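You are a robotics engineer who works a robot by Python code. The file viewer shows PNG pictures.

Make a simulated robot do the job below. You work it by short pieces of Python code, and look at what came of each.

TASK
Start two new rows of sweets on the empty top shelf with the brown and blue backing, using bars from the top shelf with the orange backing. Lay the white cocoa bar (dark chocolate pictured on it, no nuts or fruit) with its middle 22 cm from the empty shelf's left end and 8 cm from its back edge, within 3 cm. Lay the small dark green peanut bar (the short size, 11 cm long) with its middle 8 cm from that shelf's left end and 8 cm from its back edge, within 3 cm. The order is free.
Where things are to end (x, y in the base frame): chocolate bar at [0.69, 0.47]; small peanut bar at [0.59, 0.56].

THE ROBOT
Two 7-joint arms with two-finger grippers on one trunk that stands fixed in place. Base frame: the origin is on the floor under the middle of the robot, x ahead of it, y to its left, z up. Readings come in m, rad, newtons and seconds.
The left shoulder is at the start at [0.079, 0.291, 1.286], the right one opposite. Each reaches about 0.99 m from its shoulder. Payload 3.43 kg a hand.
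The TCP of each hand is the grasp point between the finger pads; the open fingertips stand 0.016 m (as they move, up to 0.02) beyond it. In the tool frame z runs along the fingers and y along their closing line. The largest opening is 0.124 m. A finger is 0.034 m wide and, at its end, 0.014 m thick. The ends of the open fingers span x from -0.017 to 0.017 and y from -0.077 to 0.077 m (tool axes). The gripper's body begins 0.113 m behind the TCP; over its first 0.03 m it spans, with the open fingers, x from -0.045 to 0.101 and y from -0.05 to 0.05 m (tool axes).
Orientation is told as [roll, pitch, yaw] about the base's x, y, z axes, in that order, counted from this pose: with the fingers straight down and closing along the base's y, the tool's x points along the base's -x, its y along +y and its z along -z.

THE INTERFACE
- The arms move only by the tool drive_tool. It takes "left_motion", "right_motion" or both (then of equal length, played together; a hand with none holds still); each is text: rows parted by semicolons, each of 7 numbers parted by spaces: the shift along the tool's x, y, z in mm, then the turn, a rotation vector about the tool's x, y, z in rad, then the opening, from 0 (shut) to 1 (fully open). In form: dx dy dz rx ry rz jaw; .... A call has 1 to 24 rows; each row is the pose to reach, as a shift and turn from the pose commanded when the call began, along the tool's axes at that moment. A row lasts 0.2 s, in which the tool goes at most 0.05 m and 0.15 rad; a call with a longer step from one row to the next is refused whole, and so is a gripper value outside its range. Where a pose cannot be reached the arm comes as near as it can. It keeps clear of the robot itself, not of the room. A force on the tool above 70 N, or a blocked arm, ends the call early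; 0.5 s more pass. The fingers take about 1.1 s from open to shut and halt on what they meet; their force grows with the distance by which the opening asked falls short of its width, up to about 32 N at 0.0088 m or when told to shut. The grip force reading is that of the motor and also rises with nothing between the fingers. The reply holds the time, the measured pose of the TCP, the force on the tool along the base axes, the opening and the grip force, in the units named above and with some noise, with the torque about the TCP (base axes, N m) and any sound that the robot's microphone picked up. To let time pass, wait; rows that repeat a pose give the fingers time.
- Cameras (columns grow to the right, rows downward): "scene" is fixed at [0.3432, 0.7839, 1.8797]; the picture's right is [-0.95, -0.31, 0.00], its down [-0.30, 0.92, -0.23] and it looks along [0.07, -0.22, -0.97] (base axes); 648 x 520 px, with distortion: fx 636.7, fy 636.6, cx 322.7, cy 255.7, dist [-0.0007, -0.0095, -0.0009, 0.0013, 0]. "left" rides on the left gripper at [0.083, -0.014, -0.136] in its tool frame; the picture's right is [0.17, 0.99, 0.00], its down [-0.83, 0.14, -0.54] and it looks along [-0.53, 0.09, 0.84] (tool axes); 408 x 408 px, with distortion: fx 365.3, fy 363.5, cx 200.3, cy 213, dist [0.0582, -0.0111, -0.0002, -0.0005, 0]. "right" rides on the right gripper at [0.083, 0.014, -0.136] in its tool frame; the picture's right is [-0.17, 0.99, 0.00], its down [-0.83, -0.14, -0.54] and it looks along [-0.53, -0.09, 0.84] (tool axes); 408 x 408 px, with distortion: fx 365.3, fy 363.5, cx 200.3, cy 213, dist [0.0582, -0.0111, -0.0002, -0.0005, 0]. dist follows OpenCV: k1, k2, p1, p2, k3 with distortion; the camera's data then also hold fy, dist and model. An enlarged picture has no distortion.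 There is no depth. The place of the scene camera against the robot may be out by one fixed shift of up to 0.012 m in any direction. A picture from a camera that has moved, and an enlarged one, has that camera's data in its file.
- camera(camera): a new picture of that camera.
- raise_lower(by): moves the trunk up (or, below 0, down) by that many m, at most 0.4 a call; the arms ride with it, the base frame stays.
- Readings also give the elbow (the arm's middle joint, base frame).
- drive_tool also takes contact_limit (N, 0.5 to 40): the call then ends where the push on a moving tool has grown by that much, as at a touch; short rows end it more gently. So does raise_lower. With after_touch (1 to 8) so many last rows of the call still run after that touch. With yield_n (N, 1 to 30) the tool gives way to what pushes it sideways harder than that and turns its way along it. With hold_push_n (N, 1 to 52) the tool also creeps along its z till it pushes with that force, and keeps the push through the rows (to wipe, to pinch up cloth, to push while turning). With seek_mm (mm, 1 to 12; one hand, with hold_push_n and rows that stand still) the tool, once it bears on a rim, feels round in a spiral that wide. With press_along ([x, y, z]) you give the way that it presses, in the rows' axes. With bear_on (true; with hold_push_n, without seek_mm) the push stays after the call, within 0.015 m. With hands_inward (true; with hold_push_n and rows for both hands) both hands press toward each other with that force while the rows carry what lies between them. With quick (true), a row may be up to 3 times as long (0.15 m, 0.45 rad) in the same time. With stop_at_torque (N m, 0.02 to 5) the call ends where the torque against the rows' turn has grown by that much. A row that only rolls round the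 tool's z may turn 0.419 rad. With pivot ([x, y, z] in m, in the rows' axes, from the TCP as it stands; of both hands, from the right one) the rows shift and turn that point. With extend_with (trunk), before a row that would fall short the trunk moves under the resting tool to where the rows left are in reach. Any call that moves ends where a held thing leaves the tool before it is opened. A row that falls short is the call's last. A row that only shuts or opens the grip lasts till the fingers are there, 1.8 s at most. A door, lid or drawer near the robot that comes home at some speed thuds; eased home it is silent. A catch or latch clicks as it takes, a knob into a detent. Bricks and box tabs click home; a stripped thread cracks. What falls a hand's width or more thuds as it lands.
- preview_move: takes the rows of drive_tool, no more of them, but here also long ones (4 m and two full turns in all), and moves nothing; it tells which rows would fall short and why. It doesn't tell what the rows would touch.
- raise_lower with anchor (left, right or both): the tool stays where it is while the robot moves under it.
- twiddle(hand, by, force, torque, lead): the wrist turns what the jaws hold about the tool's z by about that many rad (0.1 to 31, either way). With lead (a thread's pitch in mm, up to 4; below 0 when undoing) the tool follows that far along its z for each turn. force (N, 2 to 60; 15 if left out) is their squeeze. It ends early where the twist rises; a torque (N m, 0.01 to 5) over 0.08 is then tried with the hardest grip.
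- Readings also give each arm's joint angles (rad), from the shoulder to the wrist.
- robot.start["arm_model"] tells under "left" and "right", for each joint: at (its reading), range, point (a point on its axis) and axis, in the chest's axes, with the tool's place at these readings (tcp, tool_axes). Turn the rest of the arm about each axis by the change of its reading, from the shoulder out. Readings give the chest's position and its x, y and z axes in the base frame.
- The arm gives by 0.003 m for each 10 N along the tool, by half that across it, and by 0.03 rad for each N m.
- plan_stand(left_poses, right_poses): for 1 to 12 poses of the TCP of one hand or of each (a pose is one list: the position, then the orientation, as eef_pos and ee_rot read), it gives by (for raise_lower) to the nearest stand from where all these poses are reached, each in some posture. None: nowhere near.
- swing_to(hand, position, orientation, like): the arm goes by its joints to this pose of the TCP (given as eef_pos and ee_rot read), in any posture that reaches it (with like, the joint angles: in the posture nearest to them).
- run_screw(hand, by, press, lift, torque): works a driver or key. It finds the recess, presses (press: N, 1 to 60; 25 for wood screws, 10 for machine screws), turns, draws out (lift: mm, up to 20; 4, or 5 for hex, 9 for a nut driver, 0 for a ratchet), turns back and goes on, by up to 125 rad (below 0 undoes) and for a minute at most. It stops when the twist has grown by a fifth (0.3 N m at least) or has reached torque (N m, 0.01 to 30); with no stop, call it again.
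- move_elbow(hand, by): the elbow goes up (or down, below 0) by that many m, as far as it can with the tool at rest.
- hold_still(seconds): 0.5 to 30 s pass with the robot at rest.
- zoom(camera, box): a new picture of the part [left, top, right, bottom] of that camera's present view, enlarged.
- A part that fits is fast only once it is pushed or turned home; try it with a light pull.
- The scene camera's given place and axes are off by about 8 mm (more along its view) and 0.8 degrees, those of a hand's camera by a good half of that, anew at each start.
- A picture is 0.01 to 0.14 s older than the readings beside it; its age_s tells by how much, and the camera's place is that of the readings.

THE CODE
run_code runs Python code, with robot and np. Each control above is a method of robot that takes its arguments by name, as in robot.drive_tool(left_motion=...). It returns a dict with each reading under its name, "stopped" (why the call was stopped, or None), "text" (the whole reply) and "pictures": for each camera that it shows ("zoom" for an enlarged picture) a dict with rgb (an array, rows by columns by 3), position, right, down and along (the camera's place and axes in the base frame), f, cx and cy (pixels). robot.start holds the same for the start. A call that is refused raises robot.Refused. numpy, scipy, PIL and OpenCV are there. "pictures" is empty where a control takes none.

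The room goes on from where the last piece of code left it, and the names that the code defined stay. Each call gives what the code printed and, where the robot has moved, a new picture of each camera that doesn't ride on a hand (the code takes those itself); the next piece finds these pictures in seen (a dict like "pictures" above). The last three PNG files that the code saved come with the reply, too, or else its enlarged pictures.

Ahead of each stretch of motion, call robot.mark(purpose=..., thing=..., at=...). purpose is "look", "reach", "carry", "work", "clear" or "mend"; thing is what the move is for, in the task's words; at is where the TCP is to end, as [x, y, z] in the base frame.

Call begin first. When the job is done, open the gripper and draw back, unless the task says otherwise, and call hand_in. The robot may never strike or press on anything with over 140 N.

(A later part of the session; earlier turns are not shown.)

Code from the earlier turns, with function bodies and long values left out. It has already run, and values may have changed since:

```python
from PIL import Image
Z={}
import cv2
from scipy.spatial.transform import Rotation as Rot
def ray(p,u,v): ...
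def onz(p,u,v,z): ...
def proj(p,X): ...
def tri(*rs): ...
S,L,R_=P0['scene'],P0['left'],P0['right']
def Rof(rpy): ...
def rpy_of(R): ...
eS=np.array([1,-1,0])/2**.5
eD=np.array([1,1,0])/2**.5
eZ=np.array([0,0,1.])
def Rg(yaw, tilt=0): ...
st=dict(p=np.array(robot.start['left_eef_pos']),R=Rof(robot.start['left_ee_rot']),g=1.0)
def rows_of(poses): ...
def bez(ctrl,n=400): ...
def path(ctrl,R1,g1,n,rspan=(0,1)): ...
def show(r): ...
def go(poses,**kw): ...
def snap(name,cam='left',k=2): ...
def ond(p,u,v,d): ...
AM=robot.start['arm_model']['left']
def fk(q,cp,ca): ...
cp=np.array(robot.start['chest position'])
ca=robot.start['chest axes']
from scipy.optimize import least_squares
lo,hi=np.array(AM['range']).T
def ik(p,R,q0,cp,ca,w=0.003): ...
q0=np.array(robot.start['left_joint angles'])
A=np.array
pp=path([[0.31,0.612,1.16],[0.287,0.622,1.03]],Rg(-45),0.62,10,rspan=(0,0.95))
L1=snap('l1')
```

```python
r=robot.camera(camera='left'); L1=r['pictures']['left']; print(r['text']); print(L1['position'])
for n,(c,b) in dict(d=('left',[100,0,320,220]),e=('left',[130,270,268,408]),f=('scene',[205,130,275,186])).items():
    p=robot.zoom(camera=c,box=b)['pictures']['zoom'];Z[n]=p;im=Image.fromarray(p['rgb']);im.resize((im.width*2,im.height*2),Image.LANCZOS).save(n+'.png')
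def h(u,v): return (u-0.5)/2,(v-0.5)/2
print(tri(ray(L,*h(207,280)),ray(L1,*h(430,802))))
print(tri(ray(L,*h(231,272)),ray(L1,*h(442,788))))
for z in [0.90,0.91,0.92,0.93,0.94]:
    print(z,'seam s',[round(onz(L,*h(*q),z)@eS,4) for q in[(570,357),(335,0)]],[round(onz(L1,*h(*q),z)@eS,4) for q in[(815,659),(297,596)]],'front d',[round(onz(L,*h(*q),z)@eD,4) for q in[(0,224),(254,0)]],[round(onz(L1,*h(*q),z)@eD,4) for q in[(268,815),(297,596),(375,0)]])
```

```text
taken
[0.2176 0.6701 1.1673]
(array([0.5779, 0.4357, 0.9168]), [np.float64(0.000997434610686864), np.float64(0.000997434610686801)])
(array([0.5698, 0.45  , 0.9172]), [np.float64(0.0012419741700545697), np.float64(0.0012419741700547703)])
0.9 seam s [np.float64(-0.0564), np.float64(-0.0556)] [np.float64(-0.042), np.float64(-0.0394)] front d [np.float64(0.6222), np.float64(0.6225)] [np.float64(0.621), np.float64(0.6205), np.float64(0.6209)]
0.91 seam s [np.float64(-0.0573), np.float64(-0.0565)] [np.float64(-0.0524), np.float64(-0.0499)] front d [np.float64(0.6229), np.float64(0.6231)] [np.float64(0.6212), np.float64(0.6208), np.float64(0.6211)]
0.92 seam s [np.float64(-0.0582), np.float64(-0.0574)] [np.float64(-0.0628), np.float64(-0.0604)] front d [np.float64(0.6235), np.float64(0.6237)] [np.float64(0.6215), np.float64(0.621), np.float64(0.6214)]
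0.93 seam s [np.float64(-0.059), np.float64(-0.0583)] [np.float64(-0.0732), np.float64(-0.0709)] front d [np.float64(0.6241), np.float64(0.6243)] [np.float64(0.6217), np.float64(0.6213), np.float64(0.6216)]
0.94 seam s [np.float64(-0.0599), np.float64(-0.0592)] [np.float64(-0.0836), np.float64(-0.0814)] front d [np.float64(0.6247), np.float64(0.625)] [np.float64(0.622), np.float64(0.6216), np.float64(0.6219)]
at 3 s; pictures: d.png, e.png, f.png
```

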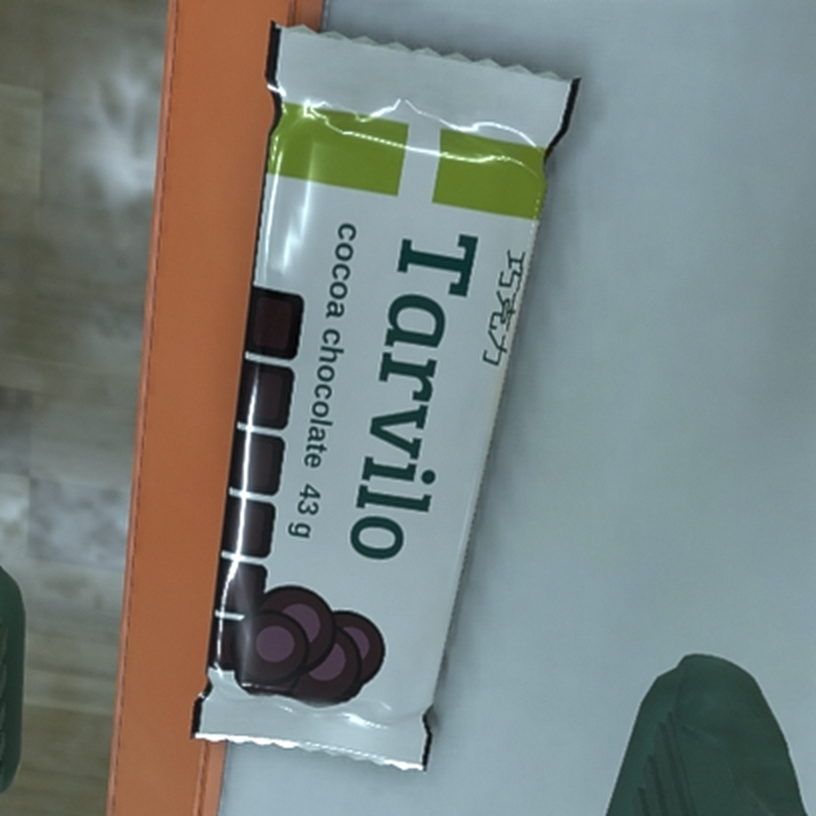

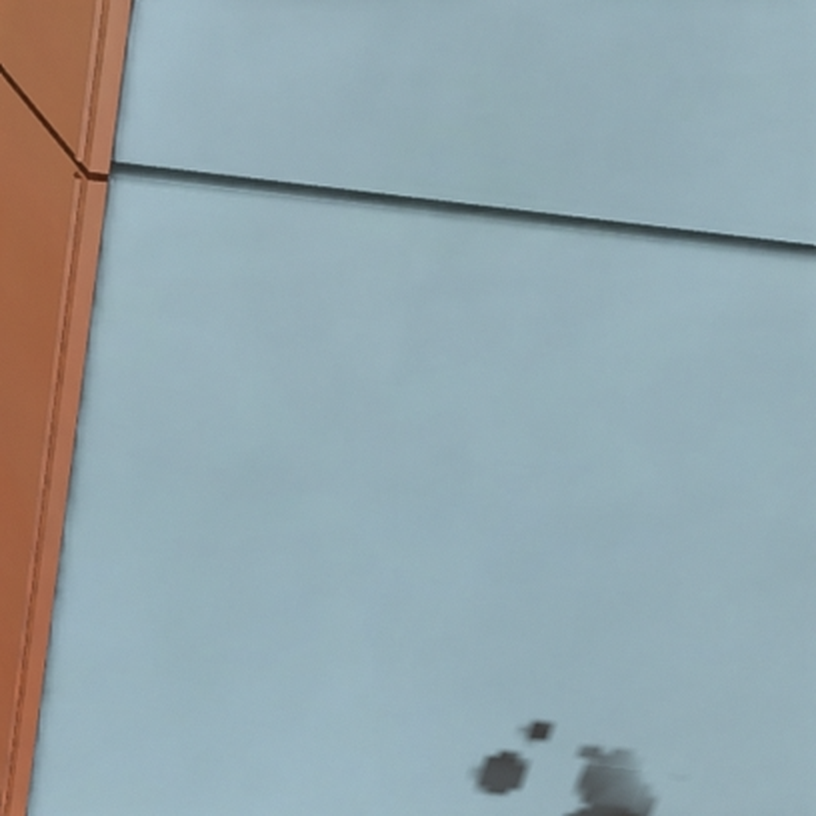

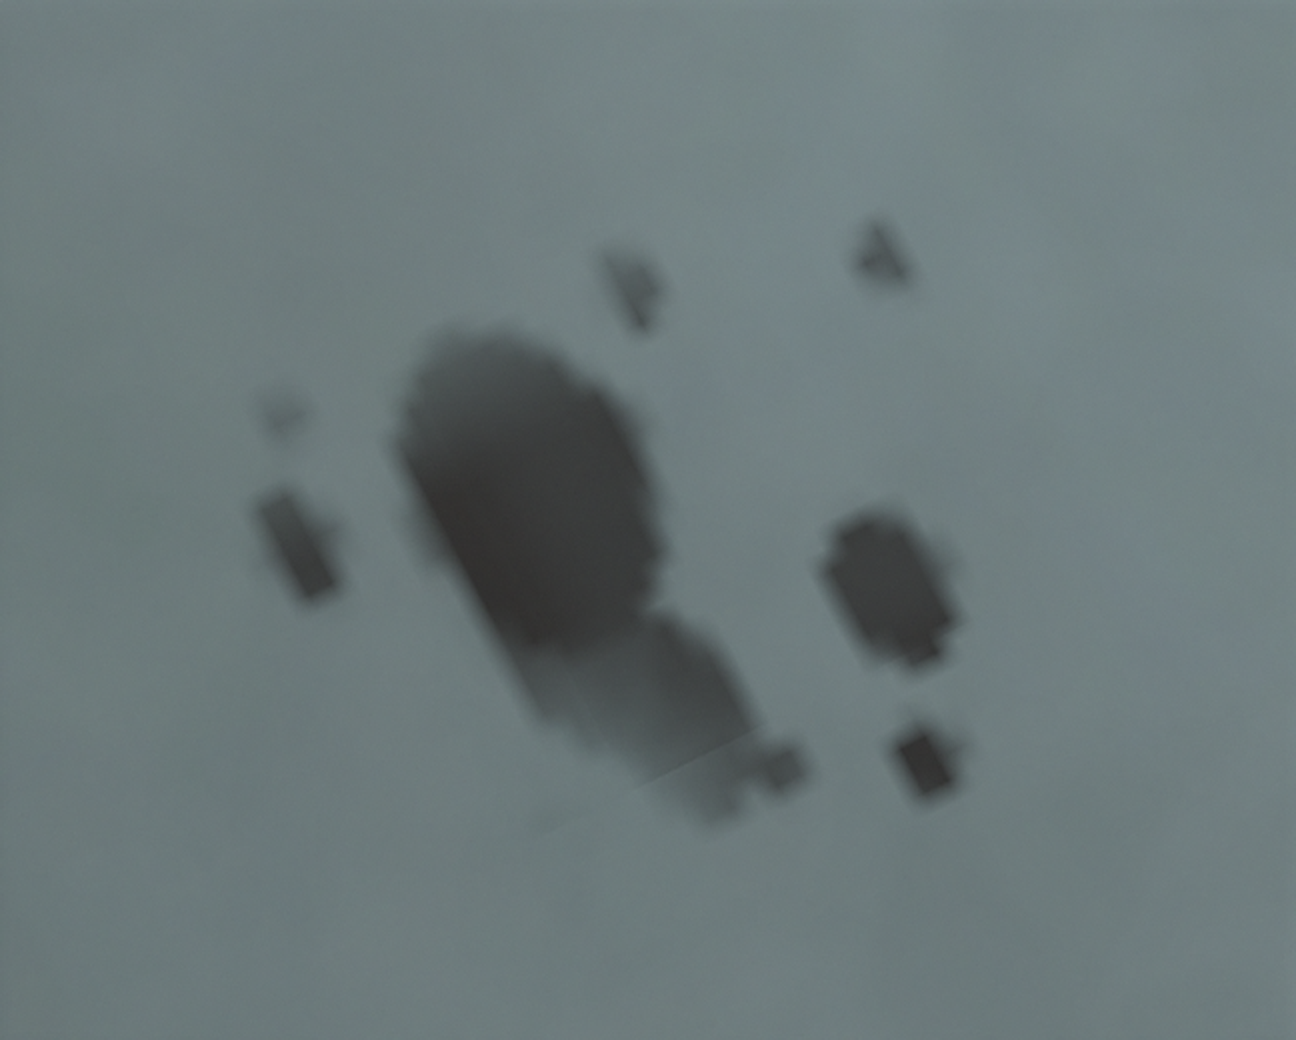

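```python
for z in [0.920,0.925]:
    c=np.array([onz(Z['d'],*h(*q),z) for q in [(272,22),(580,79),(426,770),(192,737)]]); ax=(c[2]+c[3]-c[0]-c[1])/2
    print(c.mean(0),'d',c@eD,'len',np.linalg.norm(ax),'w',np.linalg.norm(c[1]-c[0]),np.linalg.norm(c[2]-c[3]),'ang',np.degrees(np.arctan2(ax[1],ax[0])))
    print('body',[onz(Z['d'],*h(*q),z+0.003)@eD for q in [(264,200),(212,660),(542,220),(436,690)]])
im=cv2.resize(L1['rgb'],None,fx=2,fy=2,interpolation=cv2.INTER_CUBIC)
T=A([0.2856,0.6205,1.0323]);Rt=Rof([-0.005,-0.001,-0.782])
for sy in(-1,1):
    for x in(-.017,0,.017):
        for zz in(-0.018,0,0.018):
            u=proj(L1,T+Rt@A([x,sy*0.0755/2,zz]))*2+.5; cv2.circle(im,tuple(int(k) for k in u),3,(255,0,0),-1)
Image.fromarray(im).save('o.png')
```

```text
[0.2852 0.6182 0.92  ] d [0.6135 0.6637 0.664  0.6138] len 0.13389550533207645 w 0.050180658879681254 0.050259384493013225 ang -44.8739416625091
body [np.float64(0.615706905113205), np.float64(0.6161718460236755), np.float64(0.6622264254670611), np.float64(0.6619700927659308)]
[0.2838 0.6192 0.925 ] d [0.6138 0.663  0.6633 0.6141] len 0.13118835803462253 w 0.049166088340261906 0.049243222250938475 ang -44.87394166250913
body [np.float64(0.6159523366430064), np.float64(0.6164077617755302), np.float64(0.6615197587497512), np.float64(0.6612686723175757)]
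at 3 s; pictures: o.png
```

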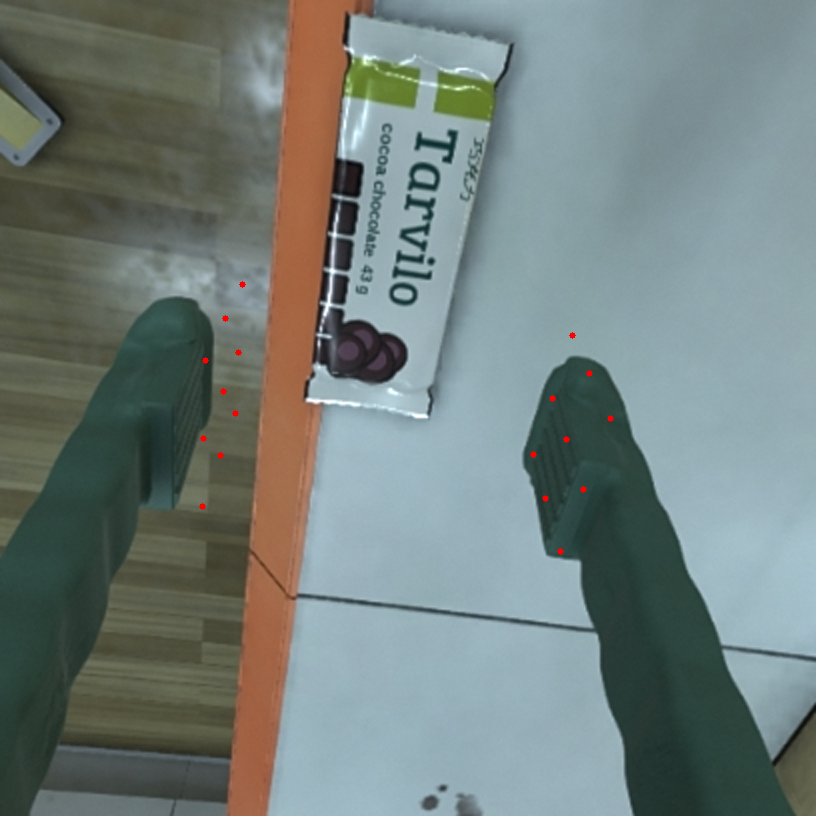

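```python
robot.mark(purpose='reach',thing='white cocoa bar',at=[0.2875,0.622,0.937])
r=go(path([[0.2875,0.622,0.951]],Rg(-45),0.58,4))
pp=[(A([0.2875,0.622,z]),Rg(-45),0.58) for z in np.arange(0.948,0.9235,-0.003)]
r=go(pp,contact_limit=3)
L2=snap('l2')
```

```text
stopped None t 3.9
  left_eef_pos [0.2858, 0.6205, 0.9519]
  left_ee_rot [0.002, -0.002, -0.783]
  left_ft_force [-0.9, 0.6, 0.4]
  left_wrist_torque [0.01, 0.02, 0.04]
  left_opening 0.0714
  left_finger_force 0.1
  left_joint angles [0.862, 1.993, -0.84, 2.155, -0.998, 0.103, 1.154]
  left_elbow [0.0514, 0.6531, 1.4193]
 > left joints allow a turn about the tool's z of: [4.189, -1.745]
stopped stopped in row 6 (left hand): the force on the tool changed by as much as was asked; the commanded pose now lies on the row's line, as far along as the tool got t 5.5
  left_eef_pos [0.2858, 0.622, 0.9391]
  left_ee_rot [0.007, -0.001, -0.782]
  left_ft_force [-0.3, -0.1, -0.8]
  left_wrist_torque [0.03, 0.0, 0.0]
  left_opening 0.0721
  left_finger_force 0.1
  left_joint angles [0.853, 1.974, -0.857, 2.147, -0.981, 0.077, 1.148]
  left_elbow [0.0544, 0.6531, 1.4135]
 > left joints allow a turn about the tool's z of: [4.189, -1.745]
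 > stopped in row 6 (left hand): the force on the tool changed by as much as was asked; the commanded pose now lies on the row's line, as far along as the tool got
at 6 s; pictures: scene, l2.png
```

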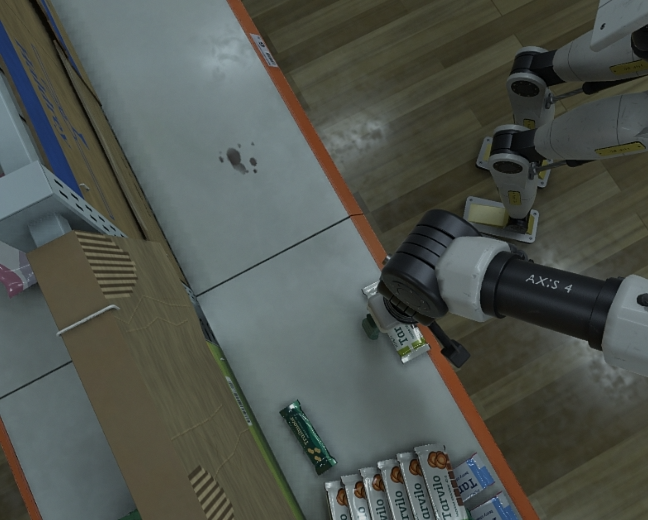

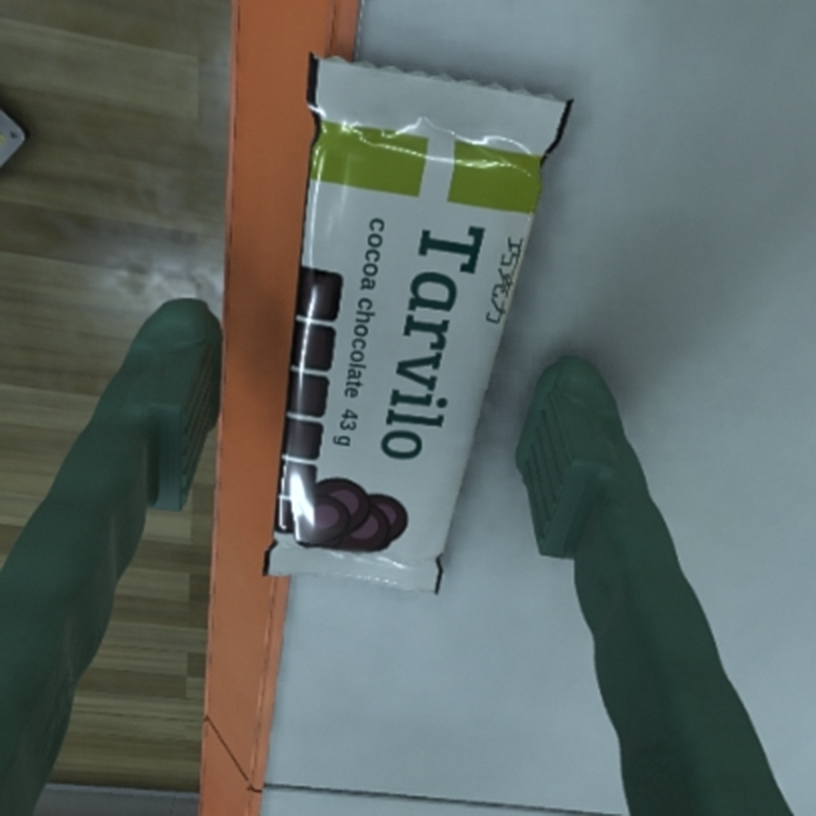

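```python
pg=A([0.2875,0.6235,0.9405])
robot.mark(purpose='reach',thing='white cocoa bar',at=list(pg))
r=go([(pg,Rg(-45),0.48),(pg,Rg(-45),0.39),(pg,Rg(-45),0.315),(pg,Rg(-45),0.315)])
L3=snap('l3')
```

```text
stopped None t 6.8
  left_eef_pos [0.2871, 0.6229, 0.9418]
  left_ee_rot [-0.004, 0.002, -0.791]
  left_ft_force [0.8, 0.0, 0.3]
  left_wrist_torque [0.0, 0.02, -0.04]
  left_opening 0.0453
  left_finger_force 17.8
  left_joint angles [0.846, 1.969, -0.838, 2.135, -1.0, 0.091, 1.136]
  left_elbow [0.0543, 0.6567, 1.4105]
 > left joints allow a turn about the tool's z of: [4.189, -1.745]
at 7 s; pictures: scene, l3.png
```

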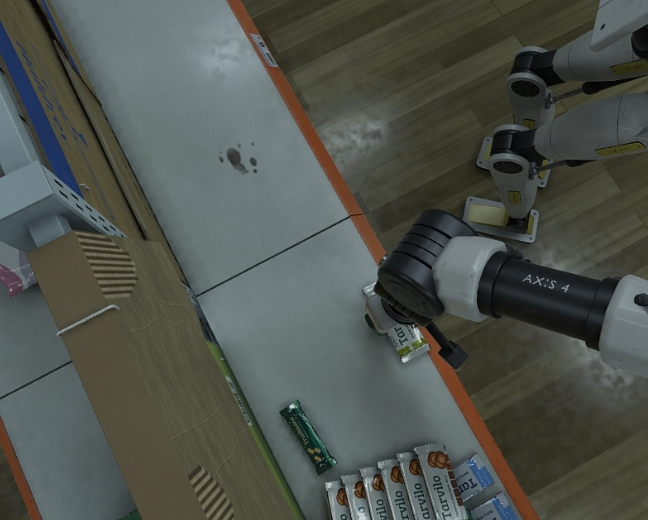

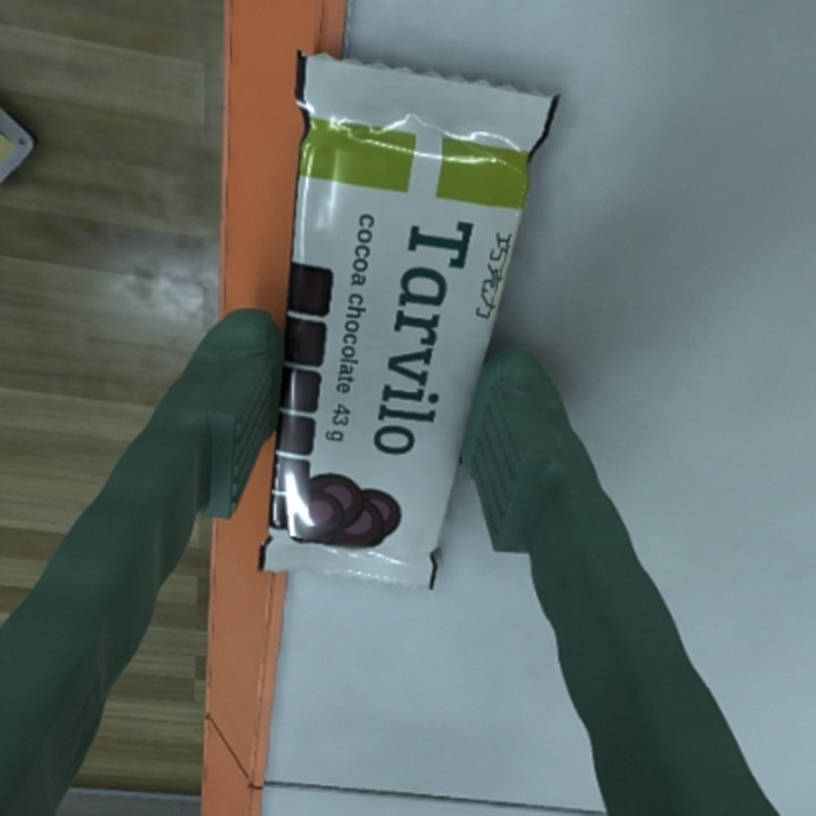

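```python
for q in [(547,374),(620,590),(665,685),(168,594),(135,688),(110,750),(70,810)]:
    X=ond(L,*h(*q),0.898); print(q,'s',round(X@eS,4),'z',round(X[2],3))
Sc=seen['scene']
for q in [(378,290),(385,265),(400,235),(430,210)]:
    X=onz(Sc,*q,1.187); print(q,(X-pg)@eD,(X-pg)@eS)
pc=A([0.690,0.467,0.9405])
pp=path([[0.2875,0.6235,1.05],[0.50,0.52,1.02],[0.675,0.46,1.05],pc+[0,0,0.018]],Rg(-45,3),0.315,18,rspan=(0.3,0.9))
print(np.array([p[0] for p in pp]))
print(robot.preview_move(left_motion=rows_of(pp+[(pc,Rg(-45,3),.315)]))['text'])
p=robot.zoom(camera='scene',box=[0,0,300,300])['pictures']['zoom'];im=Image.fromarray(p['rgb']);im=np.array(im.resize((im.width*2,im.height*2),Image.LANCZOS))
for s in [0.0,0.14]:
    for z in np.arange(0.92,1.5,0.1):
        for d,col in[(0.895,(255,0,0)),(0.86,(0,255,0))]:
            u=proj(p,s*eS+d*eD+z*eZ)*2; cv2.circle(im,tuple(int(k) for k in u),4,col,-1)
Image.fromarray(im).save('o.png')
```

```text
(547, 374) s -0.0394 z 0.918
(620, 590) s -0.0378 z 1.117
(665, 685) s -0.0418 z 1.169
(168, 594) s 0.3146 z 0.918
(135, 688) s 0.3116 z 1.01
(110, 750) s 0.3136 z 1.057
(70, 810) s 0.3323 z 1.09
(378, 290) 0.04076951071573053 0.012662351669360026
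(385, 265) 0.02055878949492977 0.0341843258864758
(400, 235) -0.010833805040319257 0.057199456219913763
(430, 210) -0.05530850688219174 0.06782141816823303
[[0.2882 0.6232 0.9502]
 [0.2922 0.6212 0.9647]
 [0.3032 0.616  0.9813]
 [0.322  0.6072 0.9959]
 [0.3471 0.5956 1.007 ]
 [0.3767 0.5823 1.0151]
 [0.4095 0.5678 1.0207]
 [0.4445 0.5527 1.0242]
 [0.4806 0.5376 1.026 ]
 [0.5169 0.5228 1.0261]
 [0.5525 0.5088 1.0246]
 [0.5863 0.4961 1.0213]
 [0.6174 0.4851 1.0157]
 [0.6446 0.4763 1.0074]
 [0.6664 0.4701 0.9958]
 [0.6808 0.467  0.9815]
 [0.6877 0.4665 0.9679]
 [0.69   0.467  0.9585]]
every row is in reach
at 7 s; pictures: scene, o.png
```

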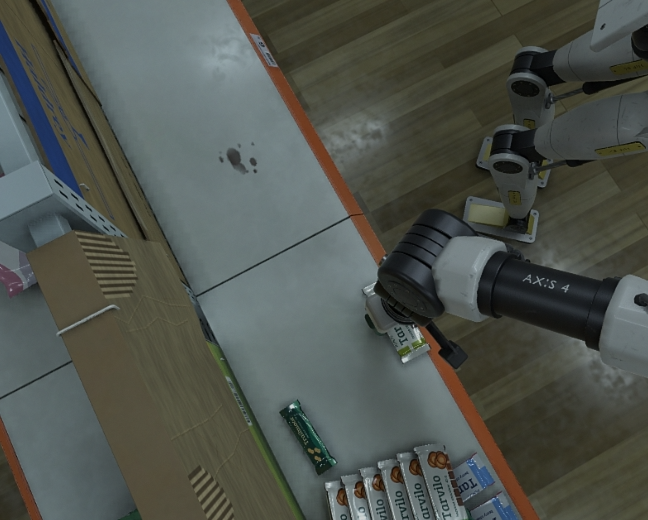

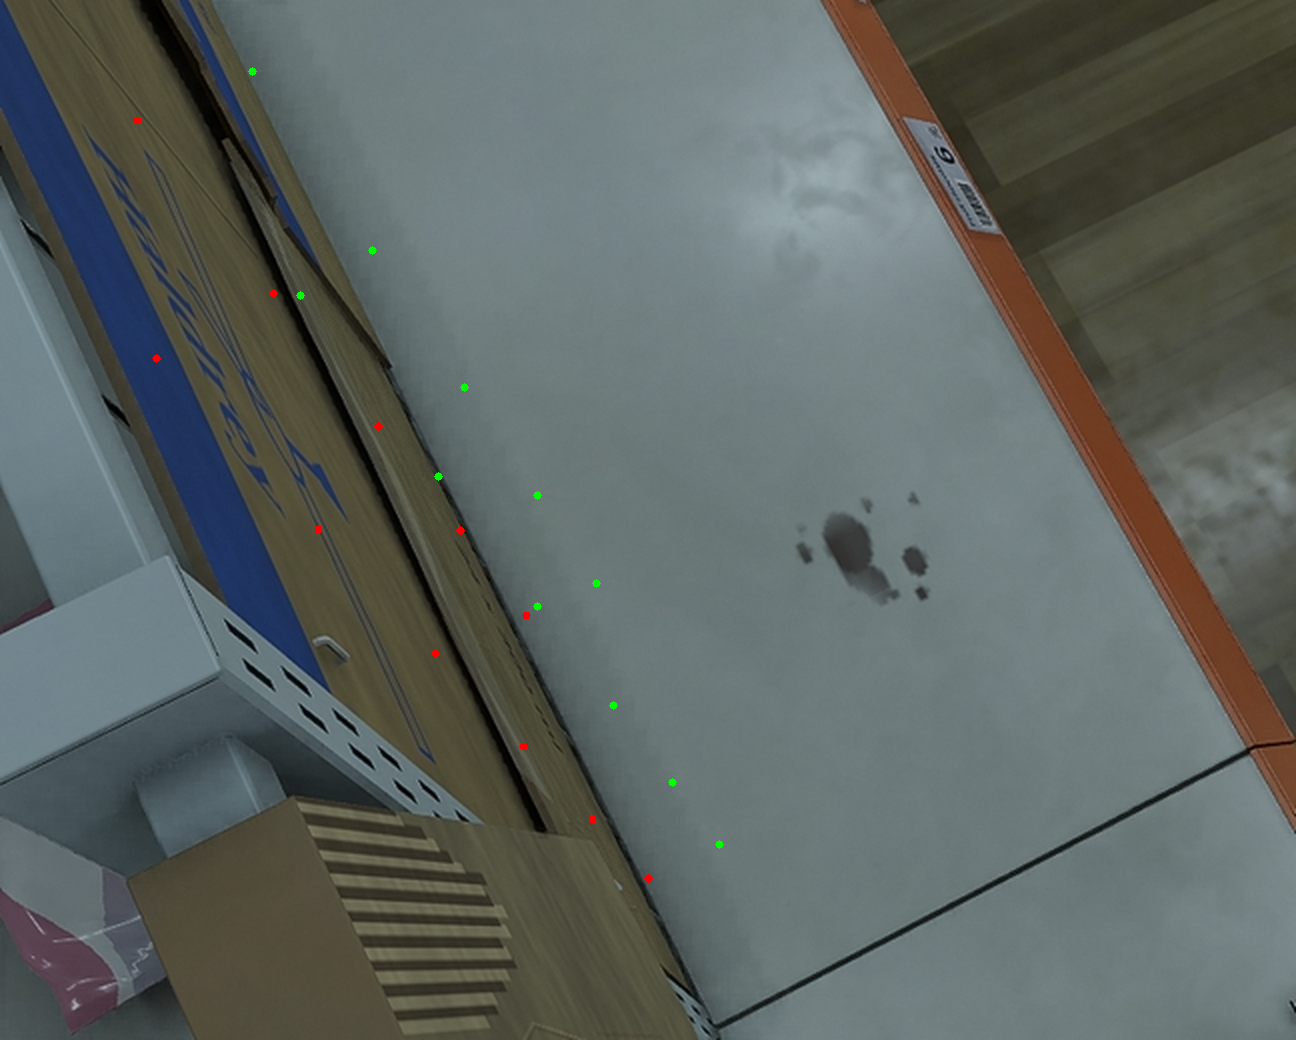

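```python
robot.mark(purpose='carry',thing='white cocoa bar',at=list(pc))
pp=path([[0.2875,0.6235,1.05],[0.50,0.52,1.00],[0.675,0.46,1.04],pc+[0,0,0.014]],Rg(-45,2),0.315,18,rspan=(0.3,0.9))
r=go(pp)
L4=snap('l4')
```

```text
stopped stopped in row 8 (left hand): the held thing left the tool; the commanded pose is now the measured one t 9.1
  left_eef_pos [0.4206, 0.5627, 1.0144]
  left_ee_rot [-0.007, 0.002, -0.793]
  left_ft_force [-0.1, 0.0, 0.6]
  left_wrist_torque [0.0, 0.01, 0.0]
  left_opening 0.0387
  left_finger_force 0.2
  left_joint angles [0.141, 2.028, 0.108, 2.004, -1.145, 0.279, 1.379]
  left_elbow [0.1665, 0.6361, 1.4394]
 > left joints allow a turn about the tool's z of: [4.538, -1.571]
 > stopped in row 8 (left hand): the held thing left the tool; the commanded pose is now the measured one
at 9 s; pictures: scene, l4.png
```

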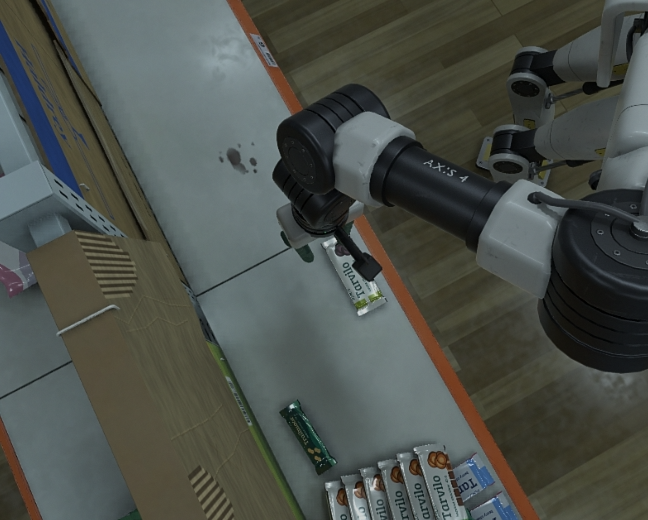

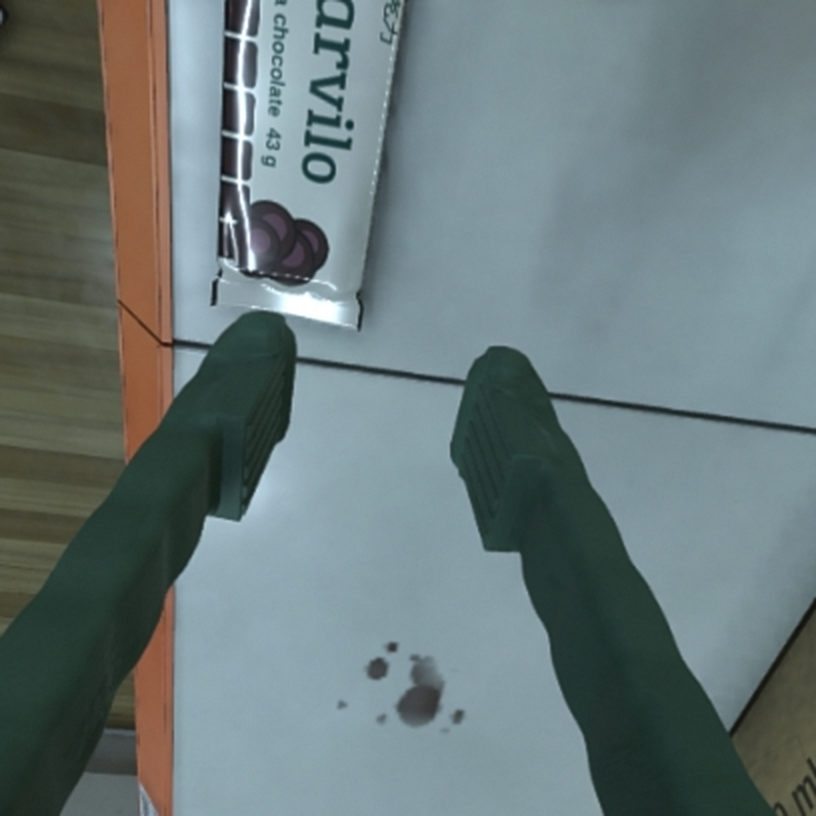

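```python
for n,(c,b) in dict(g=('left',[80,130,300,290]),h=('left',[80,0,260,180]),i=('scene',[300,220,410,330])).items():
    p=robot.zoom(camera=c,box=b)['pictures']['zoom'];Z[n]=p
    a=p['rgb']
    if n=='g': a=(255*(a/255.)**0.55).astype(np.uint8)
    im=Image.fromarray(a);k=3 if n=='g' else 2;im.resize((im.width*k,im.height*k),Image.LANCZOS).save(n+'.png')
print(r['text'])
```

```text
t: 9.1
left_eef_pos: [0.4206, 0.5627, 1.0144]
left_ee_rot: [-0.007, 0.002, -0.793]
left_ft_force: [-0.1, 0.0, 0.6]
left_wrist_torque: [0.0, 0.01, 0.0]
left_opening: 0.0387
left_finger_force: 0.2
left_joint angles: [0.141, 2.028, 0.108, 2.004, -1.145, 0.279, 1.379]
left_elbow: [0.1665, 0.6361, 1.4394]
right_eef_pos: [0.4323, 0.0253, 1.1365]
right_ee_rot: [-0.003, -0.001, 0.0]
right_ft_force: [0.5, -0.1, 0.4]
right_wrist_torque: [0.01, -0.01, 0.0]
right_opening: 0.1242
right_finger_force: 0.0
right_joint angles: [2.552, 0.0, -1.578, 1.78, -1.456, 0.476, -2.908]
right_elbow: [0.4139, -0.2613, 1.4644]
left joints allow a turn about the tool's z of: [4.538, -1.571]
trunk travel left (down, up): [-0.442, 0.149]
chest position: [0.06, 0.0008, 1.2957]
chest axes: [[0.8819, -0.0003, -0.4715], [0.0001, 1.0, -0.0004], [0.4715, 0.0003, 0.8819]]
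stopped in row 8 (left hand): the held thing left the tool; the commanded pose is now the measured one
at 9 s; pictures: g.png, h.png, i.png
```

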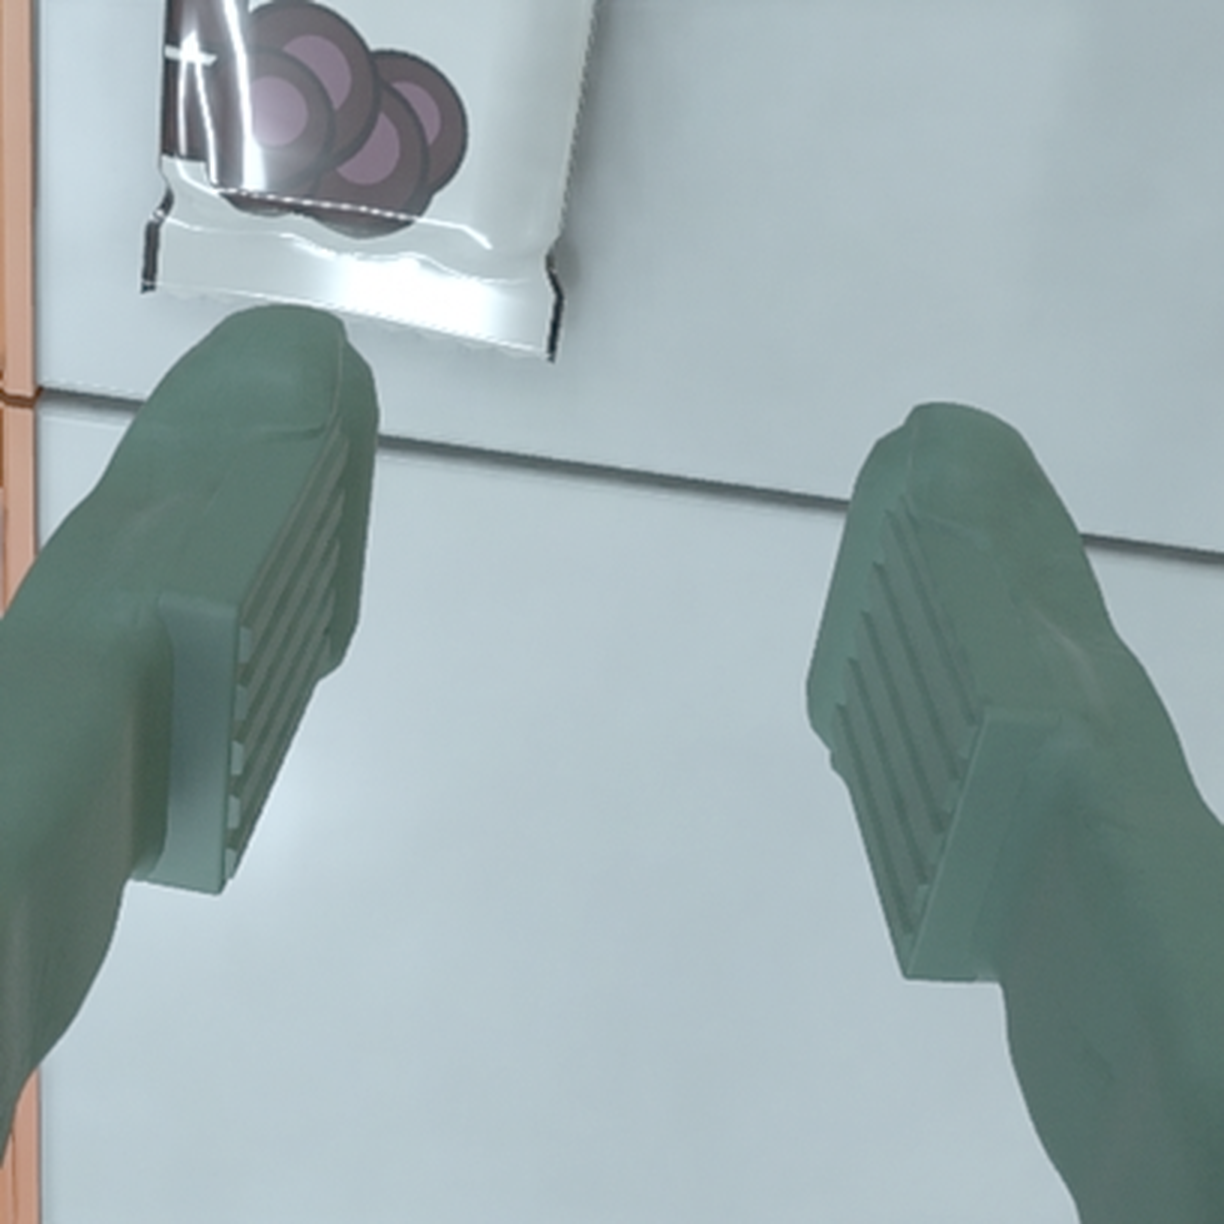

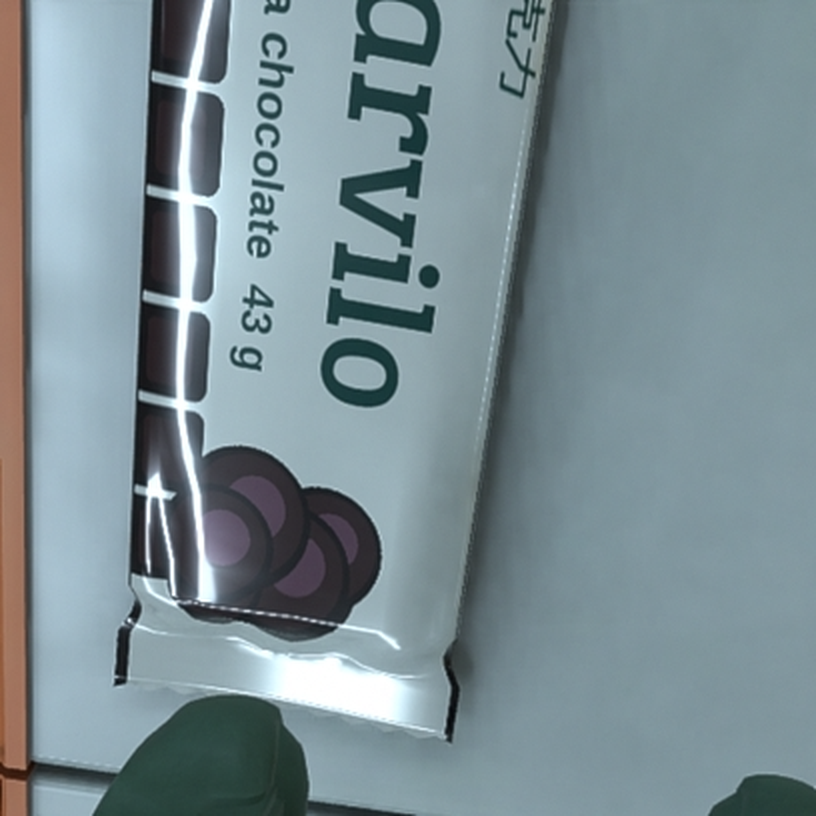

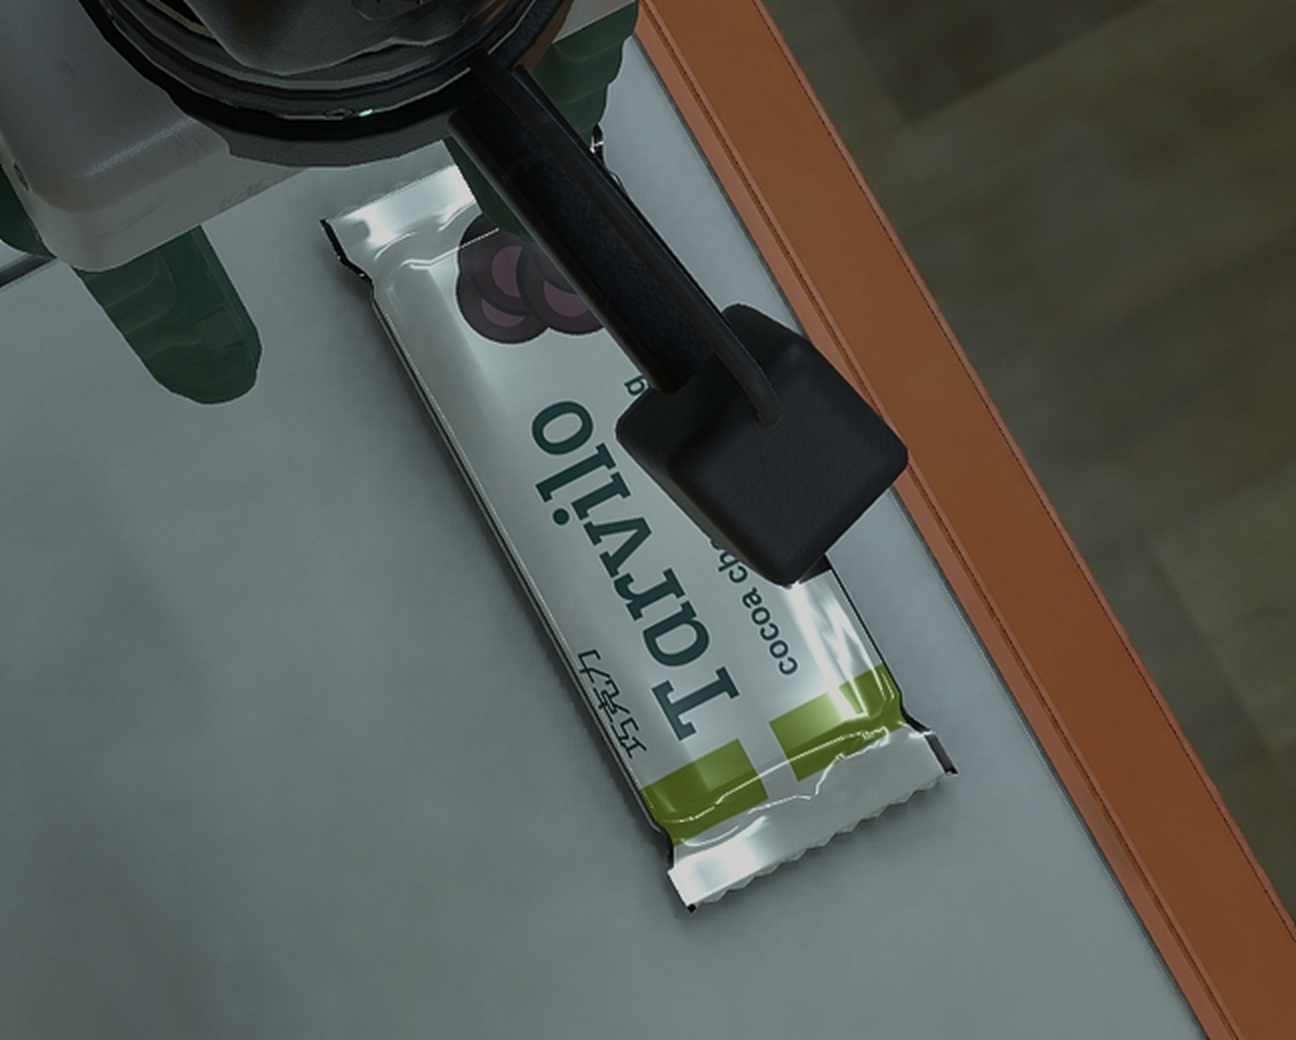

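```python
def ortho(p,z,s0,s1,d0,d1,res=0.0004):
    ss,dd=np.meshgrid(np.arange(s0,s1,res),np.arange(d0,d1,res))
    X=ss[...,None]*eS+dd[...,None]*eD+z*eZ-p['position']
    c=np.stack([X@p['right'],X@p['down'],X@p['along']],-1).reshape(-1,3)
    K=np.array([[p['f'],0,p['cx']],[0,p.get('fy',p['f']),p['cy']],[0,0,1]])
    x=c[:,0]/c[:,2];y=c[:,1]/c[:,2];k=np.array(p.get('dist',np.zeros(5)),float);r2=x*x+y*y;f=1+k[0]*r2+k[1]*r2*r2
    xd=x*f+2*k[2]*x*y+k[3]*(r2+2*x*x);yd=y*f+k[2]*(r2+2*y*y)+2*k[3]*x*y
    return cv2.remap(p['rgb'],(K[0,0]*xd+K[0,2]).reshape(ss.shape).astype('f'),(K[1,1]*yd+K[1,2]).reshape(ss.shape).astype('f'),cv2.INTER_CUBIC)
def gray(a): return cv2.cvtColor(a,cv2.COLOR_RGB2GRAY).astype('f')
sc=A([0.2845,0.6187,0])@eS
for nm,(s0,s1,d0,d1) in dict(text=(sc-0.035,sc+0.025,0.628,0.652),seam=(-0.075,-0.045,0.63,0.72),crimp=(sc+0.056,sc+0.072,0.655,0.67)).items():
  for Lb in (L2,L3):
    best=[]
    for z in np.arange(0.905,0.945,0.0005):
        a=gray(ortho(L1,z,s0,s1,d0-0.002,d1+0.002));b=gray(ortho(Lb,z,s0,s1,d0,d1))
        best.append((float(cv2.matchTemplate(a,b,cv2.TM_CCOEFF_NORMED).max()),round(float(z),4)))
    print(nm,max(best))
print(tri(ray(L,*h(207,280)),ray(L1,*h(430,802)),ray(L4,*h(377,668))))
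print(tri(ray(L1,*h(297,595)),ray(L2,*h(264,786)),ray(L3,*h(265,783)),ray(L4,*h(173,342))))
z=0.923
a,b=onz(Z['h'],*h(115,685),z),onz(Z['h'],*h(452,742),z); e1,e2=onz(Z['h'],*h(556,0),z),onz(Z['h'],*h(458,640),z); f1,f2=onz(Z['h'],*h(154,0),z),onz(Z['h'],*h(132,570),z)
ax=(e2-e1)/np.linalg.norm(e2-e1)+(f2-f1)/np.linalg.norm(f2-f1);ax/=np.linalg.norm(ax)
print('mid',(a+b)/2-ax*0.066,np.degrees(np.arctan2(ax[1],ax[0])),np.linalg.norm(a-b))
c0=np.mean([onz(Z['choc'],*q,z) for q in [(166,115),(495,394)]],0); c1=np.mean([onz(Z['i'],*h(*q),z) for q in [(320,220),(957,772)]],0); print(c0,c1,c1-c0)
```

```text
text (0.966354250907898, 0.934)
text (0.9609792828559875, 0.927)
seam (1.0, 0.9445)
seam (1.0, 0.9445)
crimp (0.7699769139289856, 0.905)
crimp (0.7580795288085938, 0.921)
(array([0.5775, 0.4354, 0.9162]), [np.float64(0.0015250053274381565), np.float64(0.0007700408719944733), np.float64(0.0013216213107238263)])
(array([0.3951, 0.484 , 0.9218]), [np.float64(0.0005950338318501962), np.float64(0.0009177063923372567), np.float64(0.0011459329846531072), np.float64(0.0001294635375460691)])
mid [0.3647 0.569  0.923 ] -45.62153256573631 0.049799653093492414
[0.2798 0.6232 0.923 ] [0.3623 0.575  0.923 ] [ 0.0825 -0.0482  0.    ]
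at 9 s; pictures: none, as the robot has not moved
```

```python
st['g']=0.315
robot.mark(purpose='mend',thing='white cocoa bar',at=[0.3685,0.5735,0.938])
pp=path([[0.3685,0.5735,1.005],[0.3685,0.5735,0.949]],Rg(-45.5),0.58,6)
pp=[(p,R,min(0.58,0.315+0.1*(i+1))) for i,(p,R,g) in enumerate(pp)]
r=go(pp)
pp=[(A([0.3685,0.5735,z]),Rg(-45.5),0.58) for z in np.arange(0.946,0.928,-0.0025)]
r=go(pp,contact_limit=5)
L5=snap('l5')
```

```text
stopped None t 10.7
  left_eef_pos [0.3669, 0.5716, 0.9483]
  left_ee_rot [0.002, -0.005, -0.791]
  left_ft_force [1.1, -0.2, -0.1]
  left_wrist_torque [0.01, -0.02, 0.01]
  left_opening 0.0722
  left_finger_force 0.0
  left_joint angles [0.342, 1.841, -0.155, 2.096, -1.168, 0.079, 1.321]
  left_elbow [0.1251, 0.6608, 1.3761]
 > left joints allow a turn about the tool's z of: [4.363, -1.571]
stopped stopped in row 5 (left hand): the force on the tool changed by as much as was asked; the commanded pose now lies on the row's line, as far along as the tool got t 12.2
  left_eef_pos [0.3674, 0.5734, 0.9403]
  left_ee_rot [0.0, -0.003, -0.791]
  left_ft_force [-0.2, -0.2, 1.0]
  left_wrist_torque [0.03, -0.04, 0.02]
  left_opening 0.0722
  left_finger_force 0.1
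  left_joint angles [0.312, 1.829, -0.141, 2.087, -1.162, 0.066, 1.314]
  left_elbow [0.1267, 0.6649, 1.3753]
 > left joints allow a turn about the tool's z of: [4.363, -1.571]
 > stopped in row 5 (left hand): the force on the tool changed by as much as was asked; the commanded pose now lies on the row's line, as far along as the tool got
at 12 s; pictures: scene, l5.png
```

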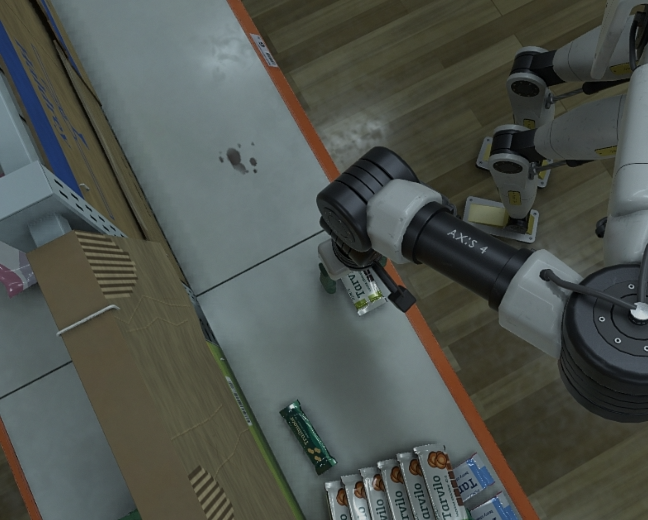

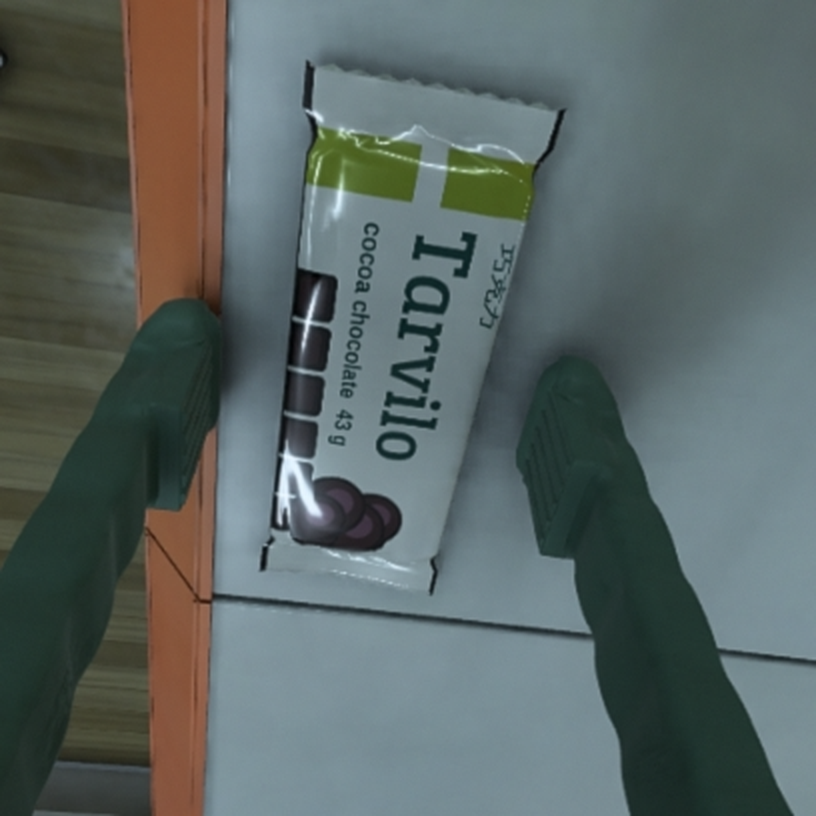

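```python
c=np.array([onz(L5,*h(*q),0.923) for q in [(307,61),(564,110),(432,594),(261,570)]]);print(c.mean(0),(c.mean(0)-st['p'])@eS,(c.mean(0)-st['p'])@eD)
pg=A([0.3682,0.5742,0.9370])
robot.mark(purpose='mend',thing='white cocoa bar',at=list(pg))
r=go([(pg+[0,0,0.0032],Rg(-45.7),0.47),(pg+[0,0,0.002],Rg(-45.7),0.43),(pg,Rg(-45.7),0.43)])
if r['left_ft_force'][2]>1.5:
    r=go([(pg,Rg(-45.7),0.328)])
L6=snap('l6')
```

```text
[0.3657 0.5678 0.923 ] 0.0027816624058745313 -0.005135389185665834
stopped None t 13.1
  left_eef_pos [0.3627, 0.5655, 0.9407]
  left_ee_rot [-0.012, 0.003, -0.805]
  left_ft_force [-14.0, -12.6, 7.9]
  left_wrist_torque [-0.16, 0.22, -0.02]
  left_opening 0.0559
  left_finger_force 9.0
  left_joint angles [0.276, 1.831, -0.112, 2.094, -1.168, 0.07, 1.316]
  left_elbow [0.1299, 0.6639, 1.3754]
 > left joints allow a turn about the tool's z of: [4.363, -1.745]
stopped None t 14.2
  left_eef_pos [0.3585, 0.5645, 0.9399]
  left_ee_rot [-0.015, 0.002, -0.801]
  left_ft_force [-20.3, -19.3, 8.3]
  left_wrist_torque [-0.21, 0.11, 0.16]
  left_opening 0.0468
  left_finger_force 23.5
  left_joint angles [0.297, 1.822, -0.129, 2.1, -1.173, 0.07, 1.316]
  left_elbow [0.1287, 0.6667, 1.3665]
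 > left joints allow a turn about the tool's z of: [4.363, -1.745]
at 14 s; pictures: scene, l6.png
```

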